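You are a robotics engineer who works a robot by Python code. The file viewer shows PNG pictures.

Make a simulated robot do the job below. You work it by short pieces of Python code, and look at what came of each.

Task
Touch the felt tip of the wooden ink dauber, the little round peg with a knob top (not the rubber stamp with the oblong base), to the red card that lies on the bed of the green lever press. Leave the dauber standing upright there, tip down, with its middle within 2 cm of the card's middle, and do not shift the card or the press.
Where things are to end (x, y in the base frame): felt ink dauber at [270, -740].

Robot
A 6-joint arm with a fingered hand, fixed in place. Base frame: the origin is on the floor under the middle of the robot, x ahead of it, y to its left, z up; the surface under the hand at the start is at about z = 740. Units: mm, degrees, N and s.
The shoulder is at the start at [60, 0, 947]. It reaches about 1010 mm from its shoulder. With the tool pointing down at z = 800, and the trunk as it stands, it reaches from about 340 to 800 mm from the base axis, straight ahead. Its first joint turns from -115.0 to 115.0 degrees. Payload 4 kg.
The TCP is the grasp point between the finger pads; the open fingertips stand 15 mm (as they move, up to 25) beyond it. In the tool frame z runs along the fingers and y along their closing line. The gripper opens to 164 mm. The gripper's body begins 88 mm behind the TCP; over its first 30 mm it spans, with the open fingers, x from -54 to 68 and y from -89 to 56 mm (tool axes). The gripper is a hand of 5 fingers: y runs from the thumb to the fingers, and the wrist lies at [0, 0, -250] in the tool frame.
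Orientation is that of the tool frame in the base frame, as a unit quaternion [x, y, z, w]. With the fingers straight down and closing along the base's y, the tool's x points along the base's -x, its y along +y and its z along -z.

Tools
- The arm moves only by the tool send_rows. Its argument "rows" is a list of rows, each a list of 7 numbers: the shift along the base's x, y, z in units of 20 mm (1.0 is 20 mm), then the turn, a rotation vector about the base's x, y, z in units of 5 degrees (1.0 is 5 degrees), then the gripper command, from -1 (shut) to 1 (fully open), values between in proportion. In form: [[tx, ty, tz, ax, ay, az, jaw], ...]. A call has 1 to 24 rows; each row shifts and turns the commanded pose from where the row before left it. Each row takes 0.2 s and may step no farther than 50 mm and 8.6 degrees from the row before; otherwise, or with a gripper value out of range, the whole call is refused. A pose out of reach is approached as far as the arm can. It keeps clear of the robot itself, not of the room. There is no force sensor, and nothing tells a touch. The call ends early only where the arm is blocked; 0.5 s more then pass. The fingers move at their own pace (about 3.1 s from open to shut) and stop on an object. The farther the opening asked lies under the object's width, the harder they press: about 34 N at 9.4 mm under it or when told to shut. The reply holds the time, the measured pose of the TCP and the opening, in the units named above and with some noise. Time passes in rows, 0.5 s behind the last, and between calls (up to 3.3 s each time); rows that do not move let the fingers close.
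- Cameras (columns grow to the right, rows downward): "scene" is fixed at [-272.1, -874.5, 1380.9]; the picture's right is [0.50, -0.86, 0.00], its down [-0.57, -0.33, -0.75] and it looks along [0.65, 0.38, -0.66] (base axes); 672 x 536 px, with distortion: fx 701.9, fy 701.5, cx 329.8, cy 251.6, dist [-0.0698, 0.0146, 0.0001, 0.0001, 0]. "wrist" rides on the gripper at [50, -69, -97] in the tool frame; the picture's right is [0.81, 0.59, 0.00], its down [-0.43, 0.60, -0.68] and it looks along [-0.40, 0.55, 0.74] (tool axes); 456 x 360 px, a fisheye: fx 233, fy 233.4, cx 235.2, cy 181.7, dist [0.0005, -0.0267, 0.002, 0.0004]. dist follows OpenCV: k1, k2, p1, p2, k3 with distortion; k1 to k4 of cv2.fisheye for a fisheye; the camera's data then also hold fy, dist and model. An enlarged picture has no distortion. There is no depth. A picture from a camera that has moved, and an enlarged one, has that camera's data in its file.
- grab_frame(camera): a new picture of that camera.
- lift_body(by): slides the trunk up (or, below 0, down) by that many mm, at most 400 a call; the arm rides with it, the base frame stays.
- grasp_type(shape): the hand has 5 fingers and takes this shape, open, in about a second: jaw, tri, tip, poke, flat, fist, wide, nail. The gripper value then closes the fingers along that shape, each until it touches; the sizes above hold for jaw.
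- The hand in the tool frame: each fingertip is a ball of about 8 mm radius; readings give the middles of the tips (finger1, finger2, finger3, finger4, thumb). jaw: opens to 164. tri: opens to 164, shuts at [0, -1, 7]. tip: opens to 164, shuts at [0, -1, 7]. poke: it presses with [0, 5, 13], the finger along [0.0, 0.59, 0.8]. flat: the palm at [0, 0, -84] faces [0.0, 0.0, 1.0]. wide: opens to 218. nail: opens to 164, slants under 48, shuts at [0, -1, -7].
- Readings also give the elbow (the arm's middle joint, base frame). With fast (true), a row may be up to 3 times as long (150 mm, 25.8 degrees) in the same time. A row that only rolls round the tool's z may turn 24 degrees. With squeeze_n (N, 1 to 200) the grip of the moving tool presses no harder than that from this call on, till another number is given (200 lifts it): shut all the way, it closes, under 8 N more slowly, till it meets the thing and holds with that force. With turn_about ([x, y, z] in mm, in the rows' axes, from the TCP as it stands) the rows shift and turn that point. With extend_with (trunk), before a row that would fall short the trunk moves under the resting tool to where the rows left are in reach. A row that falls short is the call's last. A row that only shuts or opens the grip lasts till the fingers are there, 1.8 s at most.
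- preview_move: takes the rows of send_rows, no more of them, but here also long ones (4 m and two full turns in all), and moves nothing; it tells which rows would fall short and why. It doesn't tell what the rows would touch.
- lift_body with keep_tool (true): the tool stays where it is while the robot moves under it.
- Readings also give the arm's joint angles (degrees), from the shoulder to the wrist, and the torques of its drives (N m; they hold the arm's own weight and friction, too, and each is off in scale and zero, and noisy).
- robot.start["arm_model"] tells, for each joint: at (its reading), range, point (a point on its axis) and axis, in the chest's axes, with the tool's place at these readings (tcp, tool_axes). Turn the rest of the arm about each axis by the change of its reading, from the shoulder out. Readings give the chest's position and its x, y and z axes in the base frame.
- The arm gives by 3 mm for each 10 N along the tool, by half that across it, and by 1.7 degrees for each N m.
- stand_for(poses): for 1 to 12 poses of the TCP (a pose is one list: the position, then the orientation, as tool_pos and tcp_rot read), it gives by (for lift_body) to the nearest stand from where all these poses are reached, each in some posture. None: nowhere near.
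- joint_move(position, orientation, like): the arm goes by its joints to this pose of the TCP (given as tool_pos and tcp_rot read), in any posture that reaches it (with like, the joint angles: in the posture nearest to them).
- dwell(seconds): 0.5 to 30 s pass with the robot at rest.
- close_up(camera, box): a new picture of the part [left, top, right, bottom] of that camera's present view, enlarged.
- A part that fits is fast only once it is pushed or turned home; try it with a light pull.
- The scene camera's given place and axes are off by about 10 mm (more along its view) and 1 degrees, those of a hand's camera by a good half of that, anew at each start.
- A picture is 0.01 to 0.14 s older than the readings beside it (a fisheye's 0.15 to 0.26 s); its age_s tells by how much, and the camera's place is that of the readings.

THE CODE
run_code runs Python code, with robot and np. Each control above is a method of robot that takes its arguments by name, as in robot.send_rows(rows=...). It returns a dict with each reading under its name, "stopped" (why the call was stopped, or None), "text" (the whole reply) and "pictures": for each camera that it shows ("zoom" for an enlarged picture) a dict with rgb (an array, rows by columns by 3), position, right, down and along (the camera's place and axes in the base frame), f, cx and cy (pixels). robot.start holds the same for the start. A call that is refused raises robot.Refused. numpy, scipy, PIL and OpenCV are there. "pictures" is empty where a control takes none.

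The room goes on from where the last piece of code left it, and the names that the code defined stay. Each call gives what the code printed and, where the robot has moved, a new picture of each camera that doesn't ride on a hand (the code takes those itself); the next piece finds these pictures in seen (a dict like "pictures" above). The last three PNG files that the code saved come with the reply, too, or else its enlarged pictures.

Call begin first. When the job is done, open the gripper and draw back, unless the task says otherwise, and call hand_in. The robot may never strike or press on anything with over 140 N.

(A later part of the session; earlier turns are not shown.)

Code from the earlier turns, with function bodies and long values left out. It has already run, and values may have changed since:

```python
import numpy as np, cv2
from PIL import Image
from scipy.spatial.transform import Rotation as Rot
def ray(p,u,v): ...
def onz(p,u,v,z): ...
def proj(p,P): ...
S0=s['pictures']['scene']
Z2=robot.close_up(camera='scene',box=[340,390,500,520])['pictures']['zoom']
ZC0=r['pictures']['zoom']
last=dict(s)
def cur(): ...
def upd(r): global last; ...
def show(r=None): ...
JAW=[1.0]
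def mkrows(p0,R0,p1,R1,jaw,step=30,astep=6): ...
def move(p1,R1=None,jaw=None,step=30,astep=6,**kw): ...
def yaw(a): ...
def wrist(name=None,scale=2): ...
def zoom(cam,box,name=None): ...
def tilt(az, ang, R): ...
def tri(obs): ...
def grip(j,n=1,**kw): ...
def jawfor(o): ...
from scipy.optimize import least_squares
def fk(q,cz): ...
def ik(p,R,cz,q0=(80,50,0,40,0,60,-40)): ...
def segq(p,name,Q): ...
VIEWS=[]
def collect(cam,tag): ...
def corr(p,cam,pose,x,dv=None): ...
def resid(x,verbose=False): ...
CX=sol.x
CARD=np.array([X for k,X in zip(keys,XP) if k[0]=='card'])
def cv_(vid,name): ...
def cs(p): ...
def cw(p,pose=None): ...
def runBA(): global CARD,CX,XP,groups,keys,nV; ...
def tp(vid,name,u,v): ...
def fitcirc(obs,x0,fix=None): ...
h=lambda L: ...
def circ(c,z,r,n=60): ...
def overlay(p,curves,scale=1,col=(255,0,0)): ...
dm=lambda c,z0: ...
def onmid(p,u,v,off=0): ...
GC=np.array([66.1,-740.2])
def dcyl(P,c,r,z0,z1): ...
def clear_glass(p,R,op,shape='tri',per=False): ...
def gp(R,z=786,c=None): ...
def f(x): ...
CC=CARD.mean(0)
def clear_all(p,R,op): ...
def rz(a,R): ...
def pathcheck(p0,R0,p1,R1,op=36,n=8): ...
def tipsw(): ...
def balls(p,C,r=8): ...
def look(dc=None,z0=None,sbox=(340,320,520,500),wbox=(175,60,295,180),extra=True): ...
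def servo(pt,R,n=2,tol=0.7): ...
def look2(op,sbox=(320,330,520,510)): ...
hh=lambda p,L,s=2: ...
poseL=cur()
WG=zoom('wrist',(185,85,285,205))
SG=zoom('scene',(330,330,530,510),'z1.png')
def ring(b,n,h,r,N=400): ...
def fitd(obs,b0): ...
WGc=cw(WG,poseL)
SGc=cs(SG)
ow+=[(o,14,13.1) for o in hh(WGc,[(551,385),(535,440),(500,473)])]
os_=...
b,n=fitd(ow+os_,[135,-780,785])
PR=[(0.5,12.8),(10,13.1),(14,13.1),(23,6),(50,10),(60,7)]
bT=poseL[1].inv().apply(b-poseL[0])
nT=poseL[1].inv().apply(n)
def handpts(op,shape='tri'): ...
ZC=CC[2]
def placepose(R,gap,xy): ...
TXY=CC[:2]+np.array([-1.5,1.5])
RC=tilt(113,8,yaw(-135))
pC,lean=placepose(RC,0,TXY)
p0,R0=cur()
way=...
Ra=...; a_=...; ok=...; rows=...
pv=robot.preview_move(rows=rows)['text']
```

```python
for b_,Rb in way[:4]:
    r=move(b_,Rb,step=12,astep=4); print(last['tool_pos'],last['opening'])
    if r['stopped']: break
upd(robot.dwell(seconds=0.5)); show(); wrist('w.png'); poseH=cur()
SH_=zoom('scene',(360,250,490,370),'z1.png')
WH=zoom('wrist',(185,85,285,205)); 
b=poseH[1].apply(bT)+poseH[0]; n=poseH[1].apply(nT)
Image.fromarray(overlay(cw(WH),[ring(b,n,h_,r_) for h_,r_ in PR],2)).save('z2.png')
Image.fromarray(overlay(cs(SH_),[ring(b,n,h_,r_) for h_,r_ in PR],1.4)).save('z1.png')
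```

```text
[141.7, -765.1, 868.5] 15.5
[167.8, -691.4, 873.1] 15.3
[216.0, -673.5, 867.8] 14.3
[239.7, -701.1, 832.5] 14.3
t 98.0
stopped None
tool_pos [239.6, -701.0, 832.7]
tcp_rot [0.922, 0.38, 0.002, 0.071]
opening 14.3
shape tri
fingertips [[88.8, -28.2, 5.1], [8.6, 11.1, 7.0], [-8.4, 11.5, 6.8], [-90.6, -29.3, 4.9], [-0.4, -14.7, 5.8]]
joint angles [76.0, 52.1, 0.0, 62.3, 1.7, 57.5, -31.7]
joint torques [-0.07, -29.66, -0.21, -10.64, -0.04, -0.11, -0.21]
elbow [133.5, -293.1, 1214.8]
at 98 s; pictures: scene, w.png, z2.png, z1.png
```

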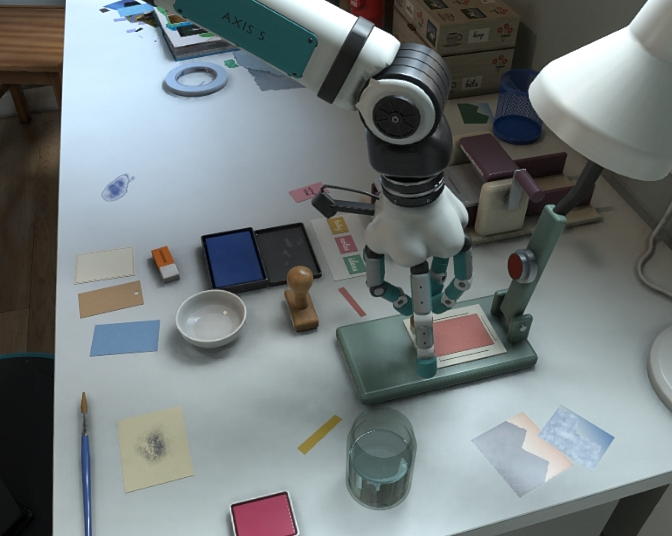

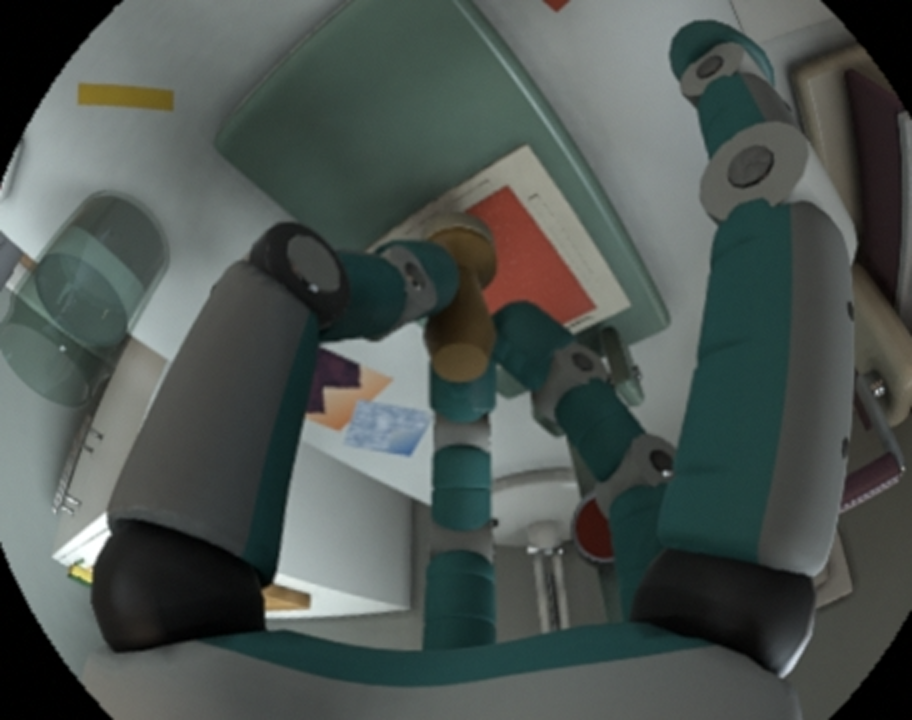

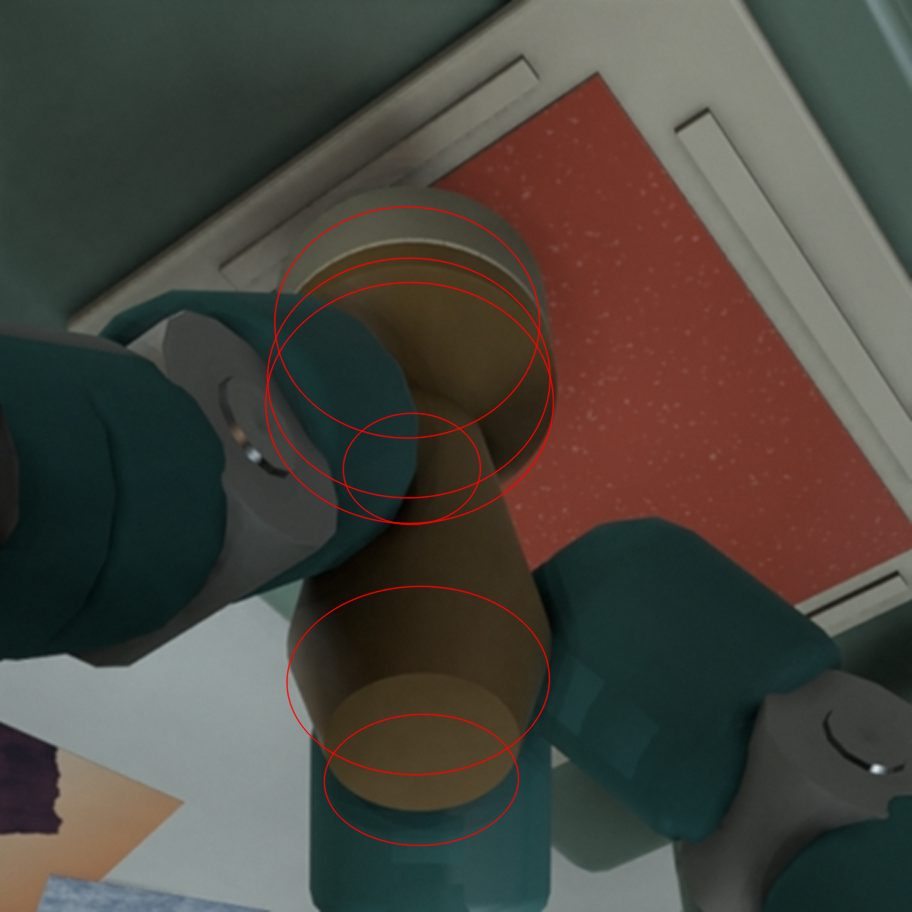

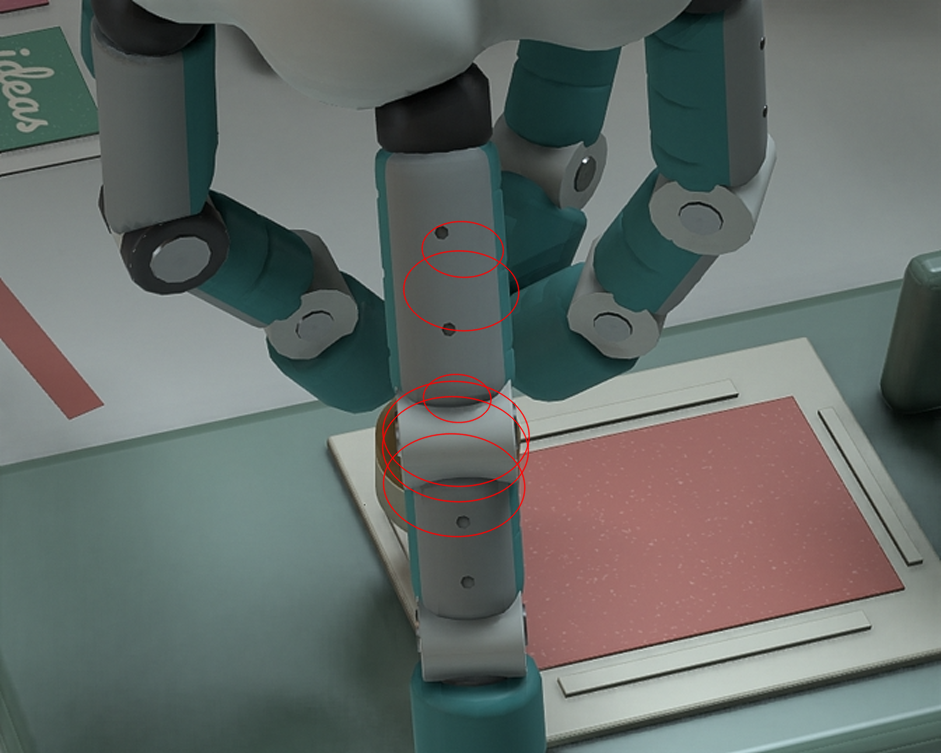

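```python
def intool(p,pose):
    P,R=pose; q=dict(p); q['position']=R.inv().apply(p['position']-P)
    for k in ('right','down','along'): q[k]=R.inv().apply(p[k])
    return q
L=[intool(V['full'],V['pose']) for V in VIEWS if V['cam']=='wrist']
for q in L+[intool(WG,poseL),intool(WH,poseH)]: print(q['position'].round(1),q['along'].round(4),q['right'].round(4),round(q['f'],1),round(q['cx'],1),round(q['cy'],1))
for i in range(3):
    r=robot.grab_frame(camera='wrist'); q=intool(r['pictures']['wrist'],cur()); print(q['position'].round(1),q['along'].round(4),r.get('tool_pos'))
```

```text
[ 51.3 -69.3 -96.6] [-0.3983  0.5485  0.7351] [8.094e-01 5.872e-01 5.000e-04] 233.0 235.2 181.7
[ 50.8 -68.4 -97. ] [-0.3966  0.5484  0.7361] [ 8.101e-01  5.862e-01 -2.000e-04] 233.0 235.2 181.7
[ 51.7 -70.2 -98.1] [-0.3969  0.5481  0.7363] [ 0.8088  0.5881 -0.0018] 233.0 235.2 181.7
[ 49.5 -69.3 -98.2] [-0.3959  0.5507  0.7348] [ 0.8102  0.5861 -0.0027] 233.0 235.2 181.7
[  48.9  -69.3 -100.3] [-0.3967  0.548   0.7365] [8.103e-01 5.861e-01 4.000e-04] 233.0 235.2 181.7
[ 49.3 -69.2 -97.7] [-0.3975  0.5473  0.7365] [0.8096 0.5868 0.001 ] 233.0 235.2 181.7
[ 50.4 -69.3 -98. ] [-0.3961  0.5472  0.7374] [ 0.8082  0.589  -0.0029] 233.0 235.2 181.7
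[ 51.4 -71.4 -98. ] [-0.3973  0.5497  0.7348] [ 0.8085  0.5884 -0.0031] 233.0 235.2 181.7
[ 49.9 -66.8 -99.2] [-0.3991  0.5491  0.7343] [ 8.088e-01  5.882e-01 -4.000e-04] 830.3 228.5 371.5
[ 50.9 -68.1 -97.3] [-0.3991  0.5487  0.7346] [8.089e-01 5.879e-01 3.000e-04] 830.3 228.5 371.5
[ 50.9 -68.1 -97.3] [-0.3991  0.5487  0.7346] None
[ 50.9 -68.1 -97.3] [-0.3991  0.5487  0.7346] None
[ 50.9 -68.1 -97.3] [-0.3991  0.5487  0.7346] None
at 98 s; pictures: none, as the robot has not moved
```

```python
MT={k:np.mean([q[k] for q in L],0) for k in ('right','down','along')}; MT['position']=np.array([50.2,-69.0,-97.4])
I0=(np.zeros(3),Rot.identity())
def ctool(p):
    q=dict(p); q.update(MT); return corr(q,'wrist',I0,CX)
def fitT(obs):
    def f(x):
        n=np.array([x[3],x[4],-1.]); n/=np.linalg.norm(n); out=[]
        for (p,u,v),h_,r_ in obs:
            o,d=ray(p,u,v); c=x[:3]+n*h_; P=o+d*((c-o)@n)/(d@n); out.append(np.linalg.norm(P-c)-r_)
        return out
    r=least_squares(f,[0,0,50,0,0]); n=np.array([r.x[3],r.x[4],-1.]); n/=np.linalg.norm(n)
    print('base',r.x[:3].round(1),'axis',n.round(3),'at tips',(r.x[:3]+n*(r.x[2]-7)).round(1),'rms',np.sqrt(np.mean(r.fun**2)).round(2)); return r.x[:3],n
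T=ctool(WH)
ow=[(o,60,7) for o in hh(T,[(325,742),(345,700),(422,673),(495,692),(520,735),(497,785),(422,810),(350,788)])]
ow+=[(o,10,13.1) for o in hh(T,[(297,288),(345,255),(415,240),(485,258),(535,305),(552,345)])]
ow+=[(o,0.5,12.8) for o in hh(T,[(320,215),(360,194),(412,186),(460,194),(500,218)])]
ow+=[(o,14,13.1) for o in hh(T,[(557,395),(540,450),(505,482)])]
bT,nT=fitT(ow)
pC,lean=placepose(RC,0,TXY); print(pC.round(1),lean,clear_all(pC+[0,0,8],RC,16))
move(pC+[-8,9,12],RC,step=7); move(pC+[0,0,6],RC,step=4); upd(robot.dwell(seconds=0.5)); show()
def plook():
    pose=cur(); b=pose[1].apply(bT)+pose[0]; n=pose[1].apply(nT)
    w=zoom('wrist',(185,65,305,205)); sc=zoom('scene',(400,280,520,390))
    rings=[ring(b,n,h_,r_) for h_,r_ in PR[:3]]
    Image.fromarray(overlay(cs(sc),rings+[np.vstack([CARD,CARD[:1]]),circ(CC,ZC,1)],1.4)).save('z1.png')
    Image.fromarray(cv2.resize(w['rgb'],None,fx=2,fy=2,interpolation=cv2.INTER_CUBIC)).save('z2.png')
    print('base',b.round(1),'gap',(b[2]-12.8*np.sqrt(1-n[2]**2)-ZC).round(1)); return w,sc
WP0,SP0=plook(); wrist('w.png')
```

```text
base [ 0.3 -3.5 50.9] axis [ 0.     0.052 -0.999] at tips [ 0.3 -1.2  7.1] rms 0.26
[ 267.3 -731.2  811. ] 5.357228658163967 {'glass': 75.4, 'shade': 15, 'lever': 32, 'die': 21, 'bed': 38, 'table': 59}
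t 100.8
stopped None
tool_pos [268.0, -731.1, 816.9]
tcp_rot [0.921, 0.383, -0.001, 0.07]
opening 14.7
shape tri
fingertips [[88.8, -28.2, 5.1], [8.2, 12.0, 7.2], [-7.9, 12.3, 7.5], [-90.6, -29.3, 4.9], [-0.4, -14.7, 5.8]]
joint angles [74.4, 61.5, 0.0, 47.4, 1.0, 63.0, -30.0]
joint torques [0.03, -31.46, 0.1, -10.94, -0.06, -0.13, -0.1]
elbow [147.6, -315.8, 1162.9]
base [ 268.4 -735.1  766. ] gap 5.9
at 101 s; pictures: scene, z1.png, z2.png, w.png
```

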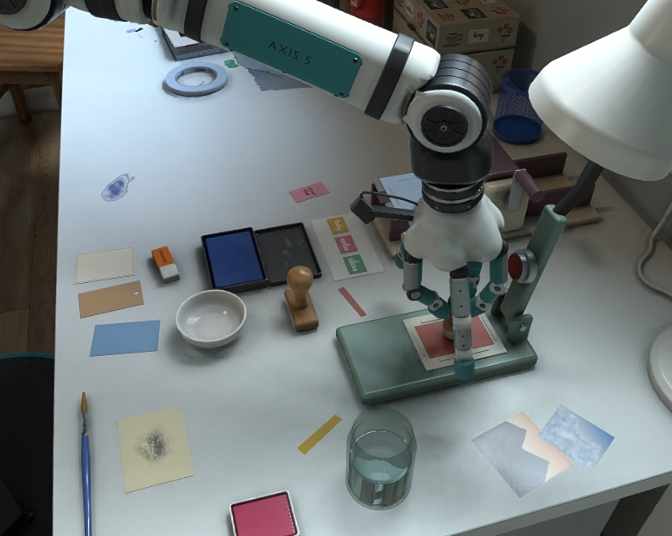

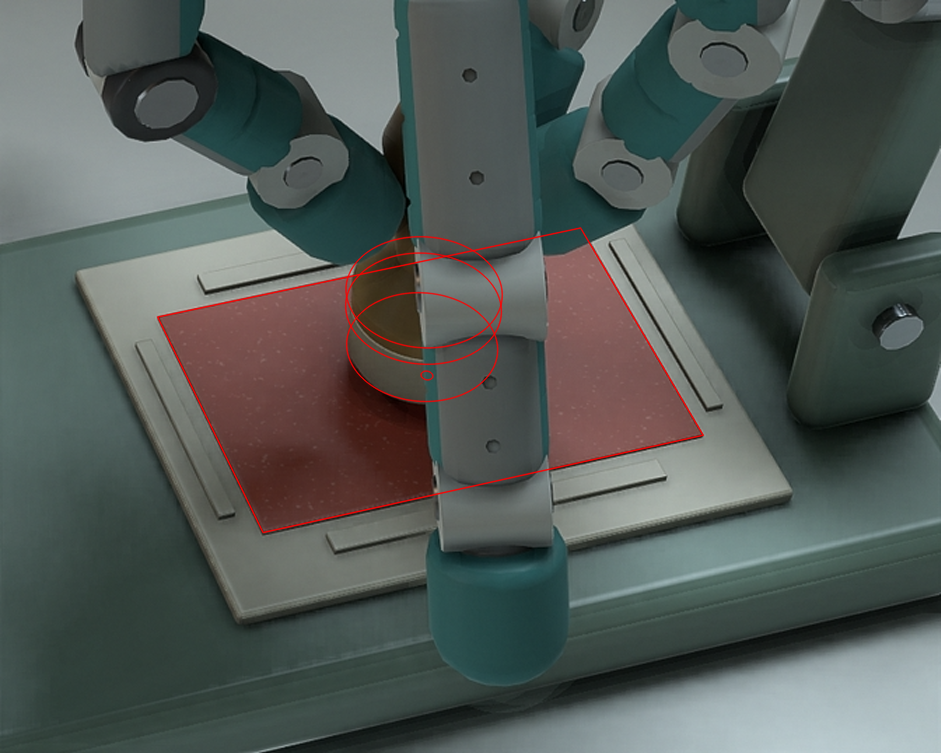

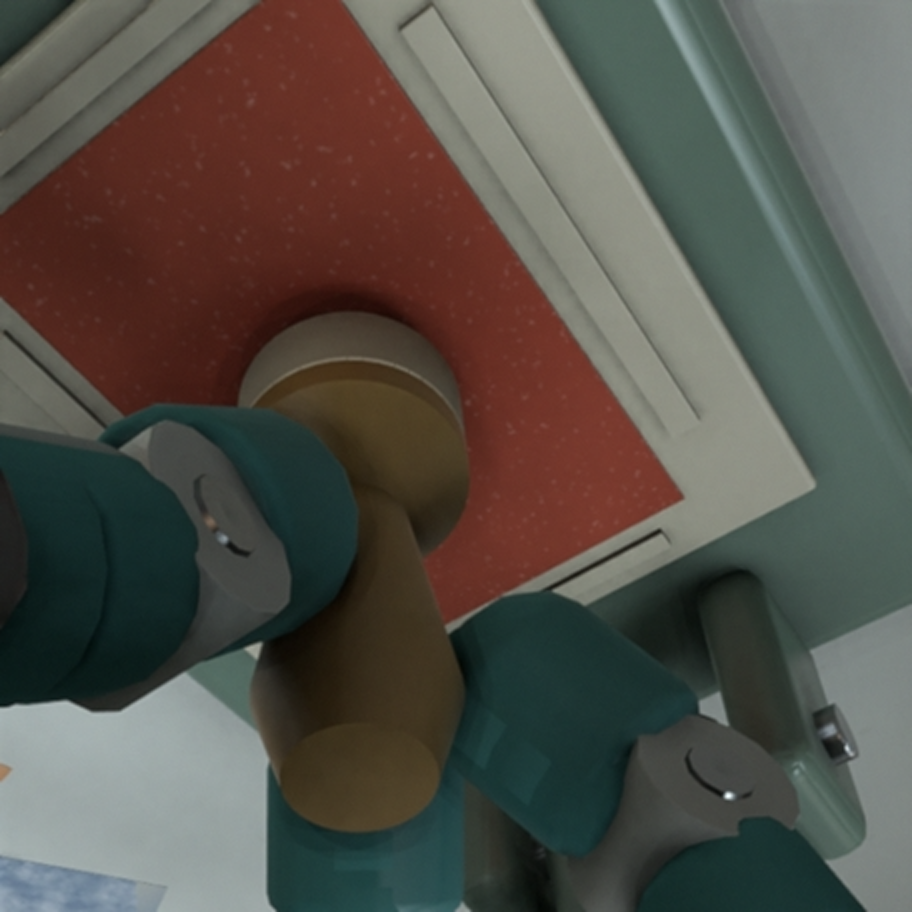

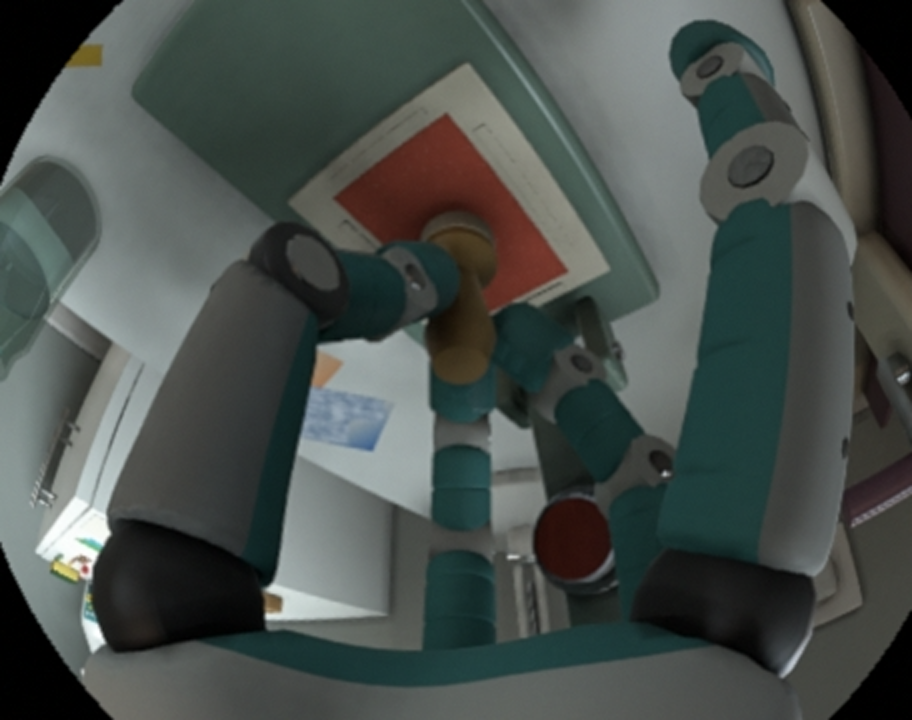

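```python
def rel(d,n=1,**kw):
    return upd(robot.send_rows(rows=[[d[0]/20/n,d[1]/20/n,d[2]/20/n,0,0,0,float(JAW[0])]]*n,**kw))
def gray(p): return cv2.GaussianBlur(cv2.cvtColor(p['rgb'],cv2.COLOR_RGB2GRAY).astype(np.float32),(0,0),1)
def shift(a,b,box,m=14):
    x0,y0,x1,y1=box; r=cv2.matchTemplate(gray(b)[y0-m:y1+m,x0-m:x1+m],gray(a)[y0:y1,x0:x1],cv2.TM_CCOEFF_NORMED)
    _,mx,_,(i,j)=cv2.minMaxLoc(r); f=lambda l,c,rr:(l-rr)/(2*(l-2*c+rr))
    if 0<i<2*m and 0<j<2*m: return (round(i-m+f(r[j,i-1],r[j,i],r[j,i+1]),1),round(j-m+f(r[j-1,i],r[j,i],r[j+1,i]),1),round(mx,2))
    return (i-m,j-m,mx)
prev=WP0; tot=0
for dz in (2.5,2,1.5,1):
    rel([0,0,-dz]); tot+=dz; tq=[]
    for k in range(2): upd(robot.dwell(seconds=0.5)); tq.append(last['joint torques'][1])
    w=zoom('wrist',(185,65,305,205))
    print(tot,last['tool_pos'],last['opening'],tq,'felt',shift(WP0,w,(165,172,215,200)),'top',shift(WP0,w,(145,360,215,420)),'card',shift(prev,w,(195,20,250,80)))
    prev=w
WP1,SP1=plook()
```

```text
2.5 [267.5, -730.9, 814.3] 14.7 [-31.26, -31.16] felt (np.float32(-0.1), np.float32(0.0), 0.99) top (np.float32(-0.0), np.float32(-0.0), 1.0) card (np.float32(1.1), np.float32(3.9), 1.0)
4.5 [266.7, -732.5, 813.3] 14.6 [-31.13, -30.85] felt (np.float32(0.3), np.float32(-0.2), 0.96) top (np.float32(-0.0), np.float32(-1.0), 1.0) card (np.float32(1.0), np.float32(3.9), 1.0)
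6.0 [267.6, -732.0, 811.5] 14.6 [-30.56, -30.64] felt (np.float32(0.7), np.float32(-0.1), 0.95) top (np.float32(-0.0), np.float32(-0.2), 1.0) card (np.float32(0.7), np.float32(1.4), 1.0)
7.0 [267.7, -730.8, 812.3] 14.6 [-28.4, -28.83] felt (np.float32(-0.3), np.float32(1.0), 0.95) top (np.float32(0.7), np.float32(2.5), 0.99) card (np.float32(-2.1), np.float32(1.3), 1.0)
base [ 268.1 -734.8  761.4] gap 1.3
at 107 s; pictures: scene, z1.png, z2.png
```

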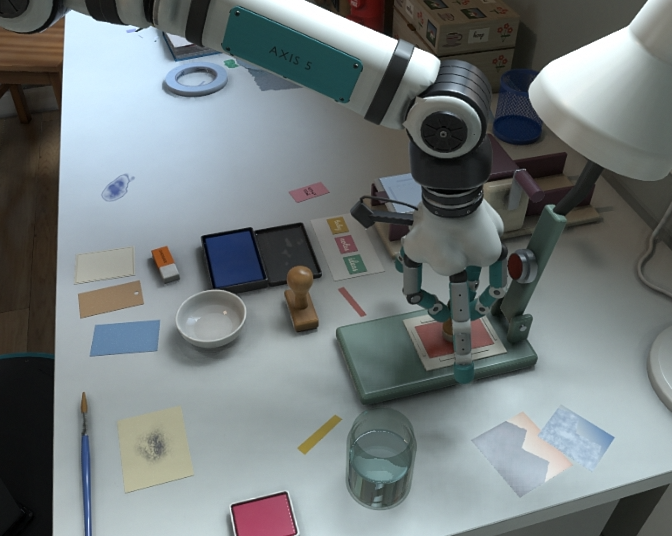

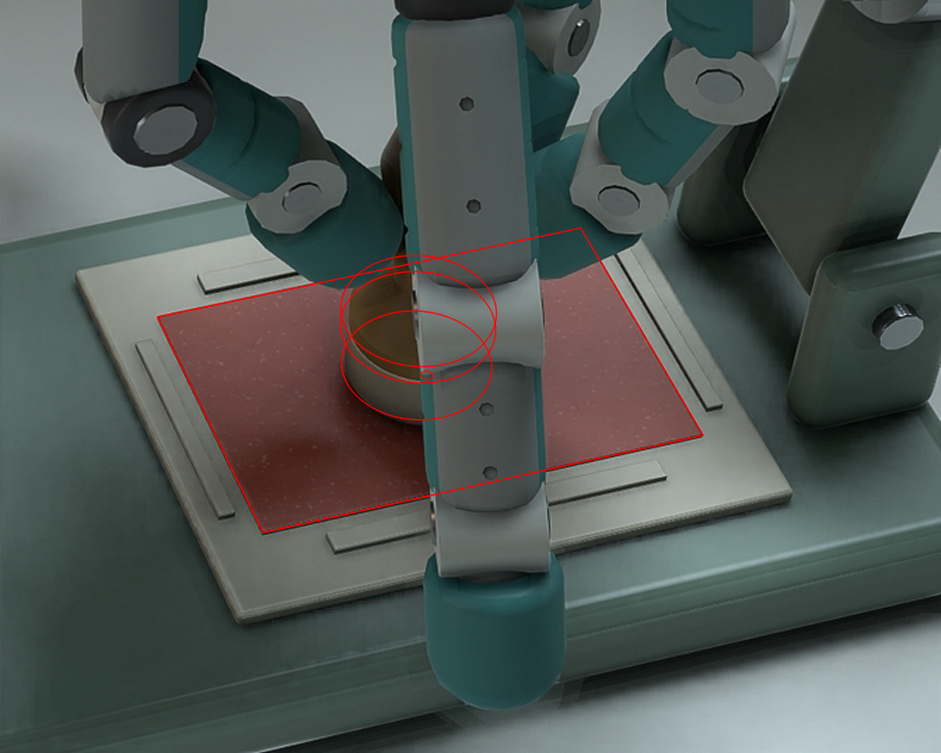

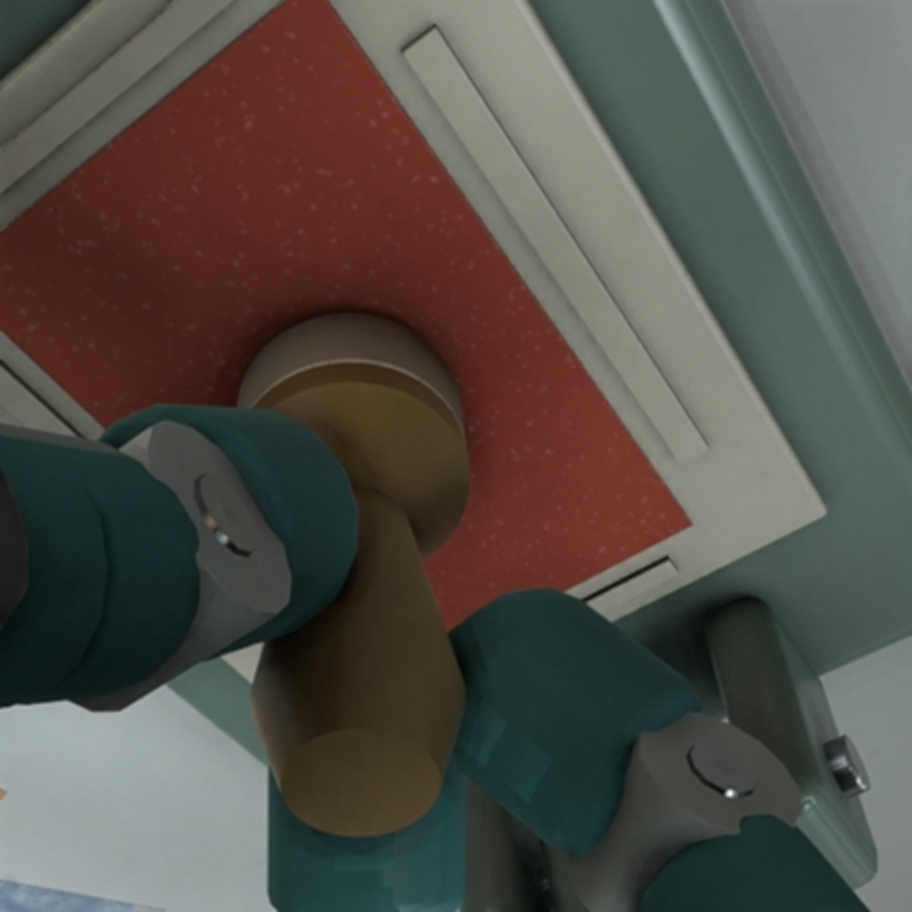

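```python
for o in (19,23,27,32,38,46):
    grip(jawfor(o),2); print(o,last['opening'],last['tool_pos'],last['joint torques'][1])
upd(robot.dwell(seconds=1.0)); show()
WP2,SP2=plook(); wrist('w.png'); poseR=cur(); print(tipsw().round(1))
```

```text
19 18.4 [268.3, -731.7, 810.4] -31.31
23 22.8 [268.3, -731.8, 810.4] -30.77
27 27.2 [268.3, -731.8, 810.4] -31.08
32 32.2 [268.3, -731.8, 810.4] -31.33
38 38.0 [268.3, -731.8, 810.4] -30.96
46 45.9 [268.3, -731.8, 810.4] -31.02
t 113.1
stopped None
tool_pos [268.3, -731.8, 810.4]
tcp_rot [0.921, 0.383, -0.001, 0.071]
opening 45.9
shape tri
fingertips [[112.4, -36.7, -11.1], [17.6, 25.3, 5.8], [-17.9, 25.4, 6.9], [-110.6, -35.9, -8.8], [-1.4, -31.2, 6.1]]
joint angles [74.4, 62.1, 0.0, 47.5, 1.0, 62.4, -30.0]
joint torques [-0.2, -30.75, 0.13, -11.07, -0.08, -0.11, -0.13]
elbow [150.0, -317.6, 1158.7]
base [ 268.7 -735.9  759.5] gap -0.7
[[ 321.2 -625.5  810.3]
 [ 298.9 -737.8  807. ]
 [ 273.9 -763.   807.9]
 [ 164.4 -783.7  820.7]
 [ 245.6 -711.9  800.4]]
at 113 s; pictures: scene, z1.png, z2.png, w.png
```

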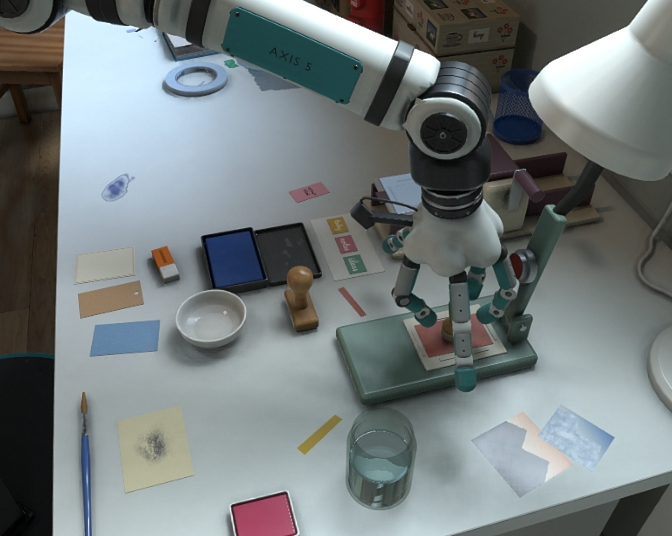

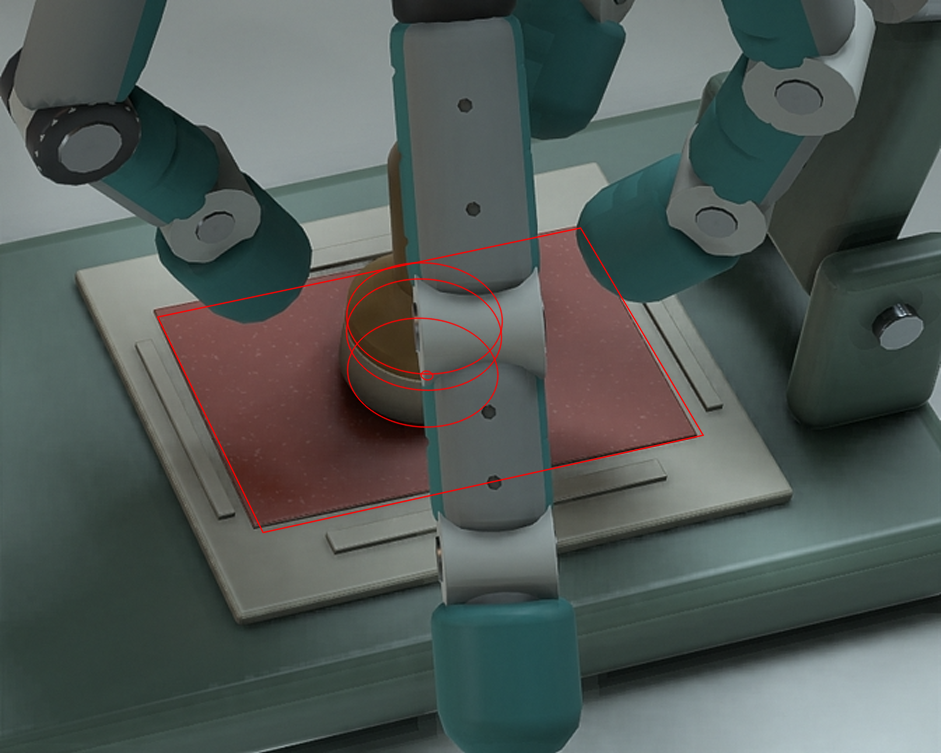

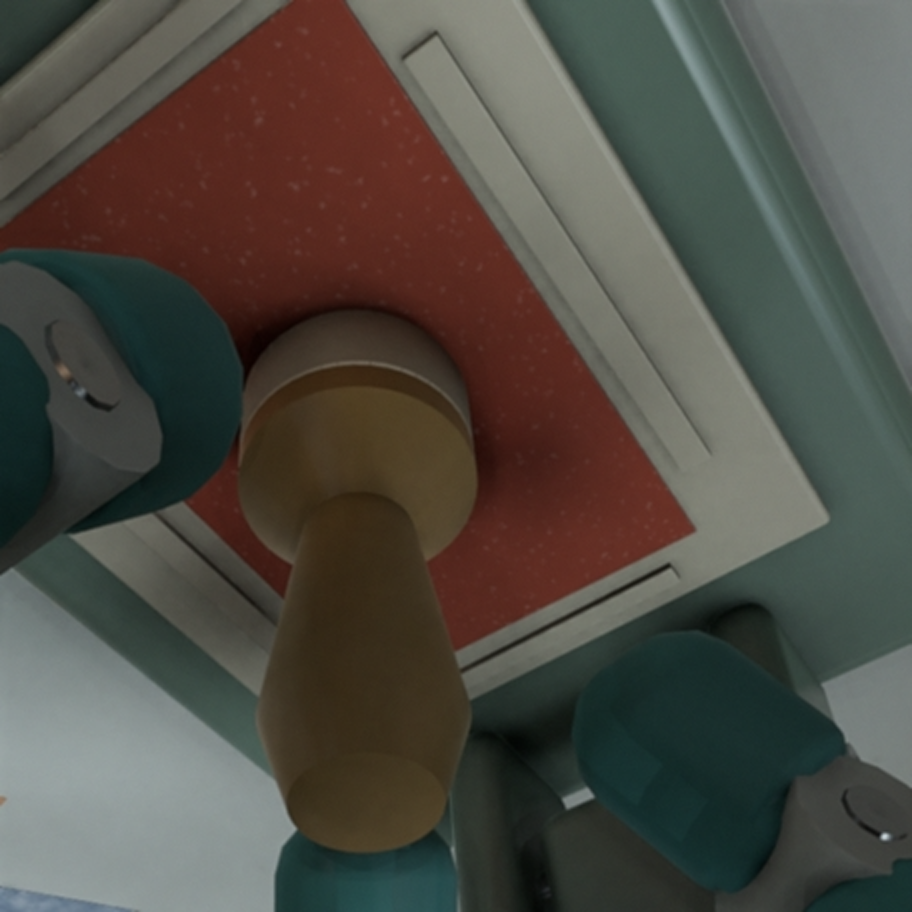

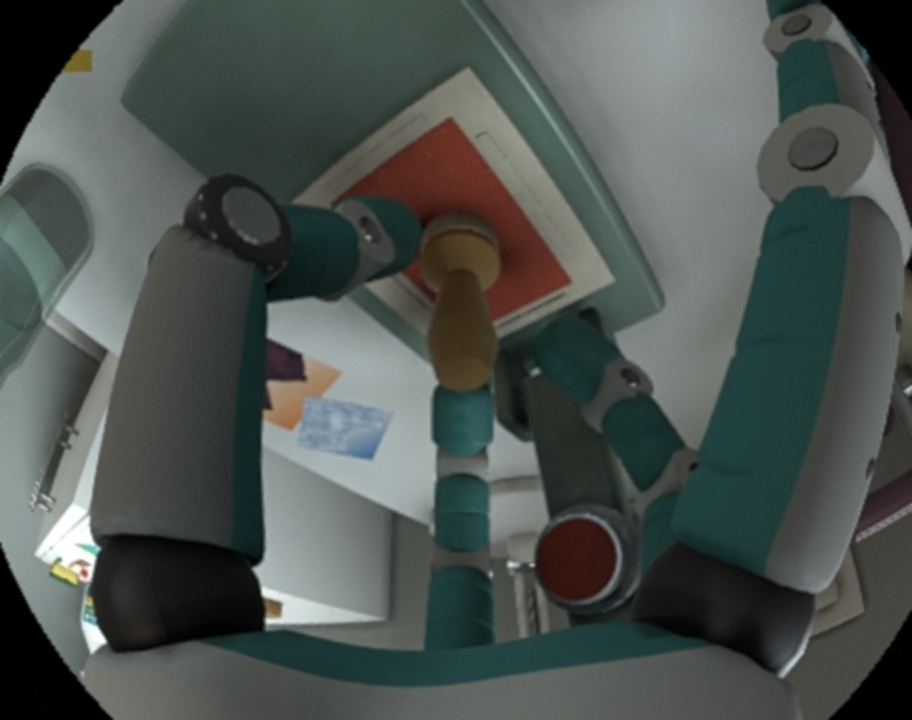

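```python
p0,R0=cur()
R1=tilt(113,12,yaw(-135)); p1=p0+[-1.5,1.5,48]
R2=tilt(113,14,yaw(-135)); p2=np.array([235,-690,885.]); p3=np.array([185,-590,930.])
print(pathcheck(p0,R0,p1,R1,46),pathcheck(p1,R1,p2,R2,46),pathcheck(p2,R2,p3,R2,46))
move(p1,R1,step=5); print(last['tool_pos'],tipsw().round(0)[:,2]); wrist('w.png')
if tipsw()[:,2].min()-11>ZC+60+10:
    move(p2,R2,step=12); move(p3,R2,step=20); grip(1,2); upd(robot.dwell(seconds=1.0)); show()
SF=zoom('scene',[395,285,525,385],'z1.png')
```

```text
{'glass': 63.3, 'shade': 18, 'lever': 26, 'die': 14, 'bed': 28, 'table': 51} {'glass': 64.3, 'shade': 30, 'lever': 36, 'die': 27, 'bed': 74, 'table': 97} {'glass': 65.7, 'shade': 83, 'lever': 87, 'die': 83, 'bed': 99, 'table': 122}
[266.5, -730.6, 858.7] [854. 857. 858. 868. 847.]
t 122.3
stopped None
tool_pos [185.7, -591.0, 929.5]
tcp_rot [0.917, 0.38, -0.001, 0.122]
opening 164.0
shape tri
fingertips [[112.4, -36.7, -11.1], [52.5, 73.2, 7.3], [-52.5, 73.0, 6.7], [-111.2, -36.1, -9.6], [1.1, -89.6, 6.9]]
joint angles [79.2, 22.6, 0.0, 96.7, 3.8, 46.9, -36.4]
joint torques [-0.15, -21.02, 0.25, -10.58, 0.01, -0.24, -0.15]
elbow [92.5, -167.7, 1339.2]
at 122 s; pictures: scene, w.png, z1.png
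```

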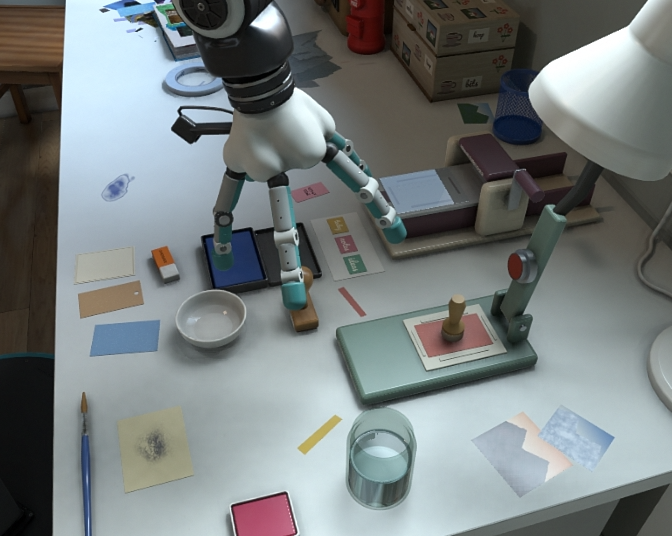

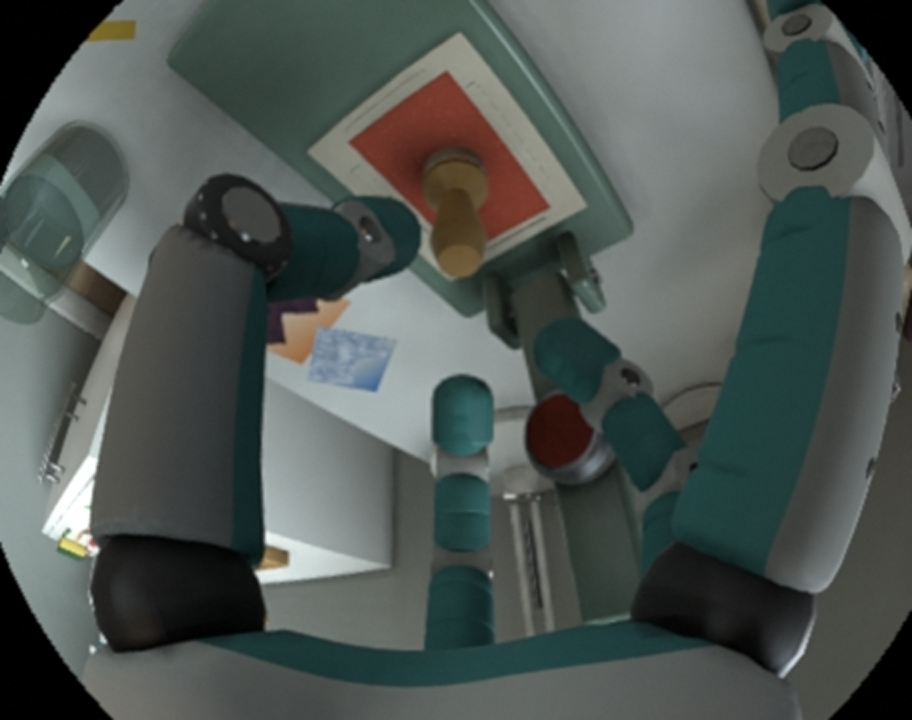

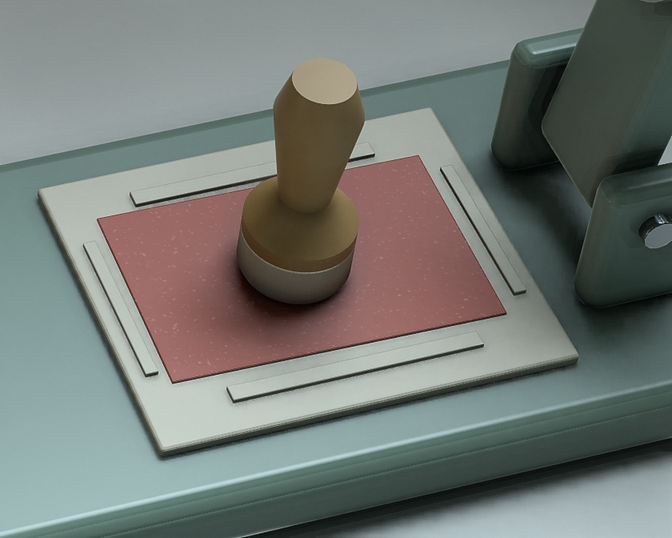

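```python
move([220,-440,1000],yaw(-120),step=25); upd(robot.dwell(seconds=2.0))
SF=zoom('scene',[395,285,525,385]); SFc=cs(SF); Z0c=cs(ZC0)
c0=np.array([onz(Z0c,*q,ZC) for q in [(178,387),(100,224),(420,156),(511,314)]]); c1=np.array([onz(SFc,*q,ZC) for q in [(172,382),(97,218),(418,155),(507,314)]])
print('card shift',(c1-c0).mean(0).round(1),'card middle',c1.mean(0).round(1))
top=onz(SFc,324,81,ZC+60); base,_=fitcirc(hh(SFc,[(240,235),(256,260),(295,273),(330,267),(353,248)],1),[268,-735,ZC+10,13],ZC+10)
print('dauber top',top.round(1),'base',base,'off middle',np.linalg.norm(base[:2]-c1.mean(0)[:2]).round(1))
print('press',shift(ZC0,SF,(520,380,600,440)),shift(ZC0,SF,(580,170,655,260)))
Z2n=zoom('scene',[340,390,500,520]); print('glass',shift(Z2,Z2n,(60,440,270,505)),shift(Z2,Z2n,(90,55,280,120)))
F=robot.grab_frame(camera='scene')['pictures']['scene']
print('lamp',shift(S0,F,(520,60,600,170),6),'lever',shift(S0,F,(505,200,575,290),6))
Image.fromarray(cv2.absdiff(F['rgb'],S0['rgb'])*np.uint8(2)).save('d.png')
Image.fromarray(overlay(SFc,dm(base[:2],ZC),1.2)).save('z1.png')
```

```text
card shift [0.4 1.1 0. ] card middle [ 269.6 -735.6  758.9]
dauber top [ 269.1 -734.   818.9] base [ 270.4 -733.1  768.9   13.3] off middle 2.6
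press (np.float32(-0.0), np.float32(0.0), 1.0) (np.float32(0.0), np.float32(-0.0), 1.0)
glass (np.float32(-0.0), np.float32(0.0), 1.0) (np.float32(-0.0), np.float32(-0.0), 1.0)
lamp (np.float32(-0.0), np.float32(0.0), 1.0) lever (np.float32(-0.1), np.float32(0.1), 0.99)
at 127 s; pictures: scene, d.png, z1.png
```

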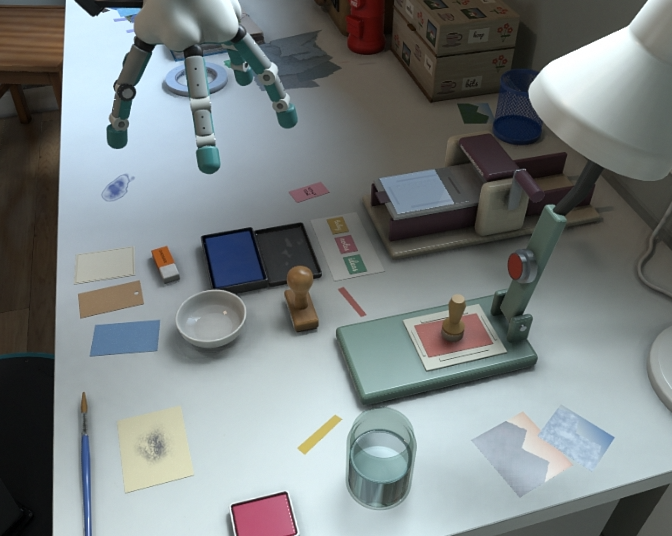

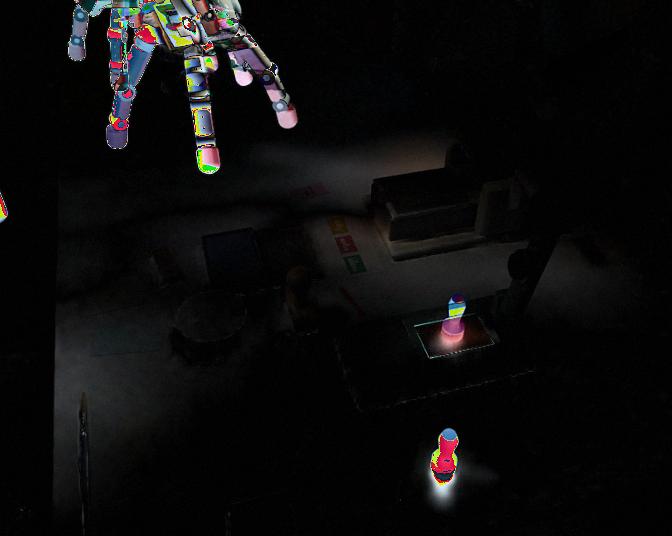

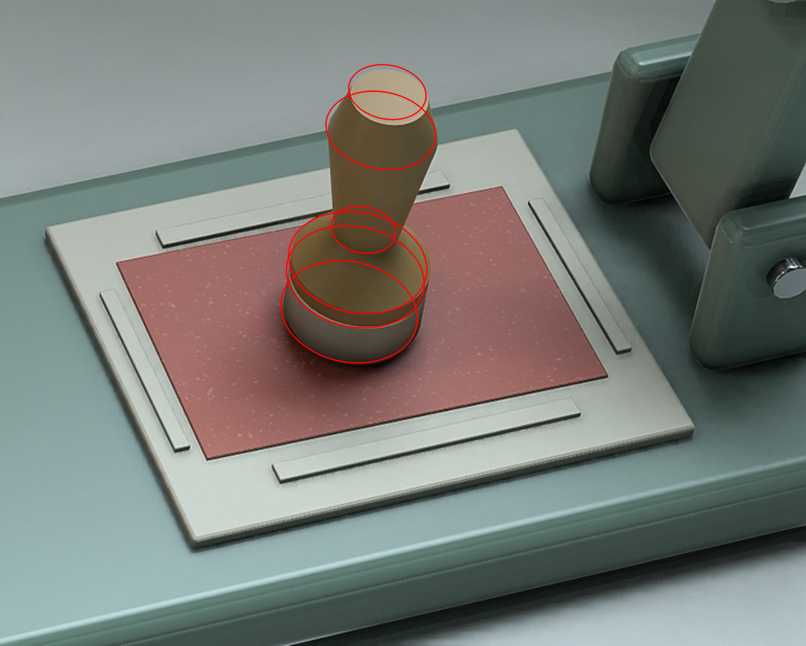

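Request:
hand_in()

```text
Handed in.
```

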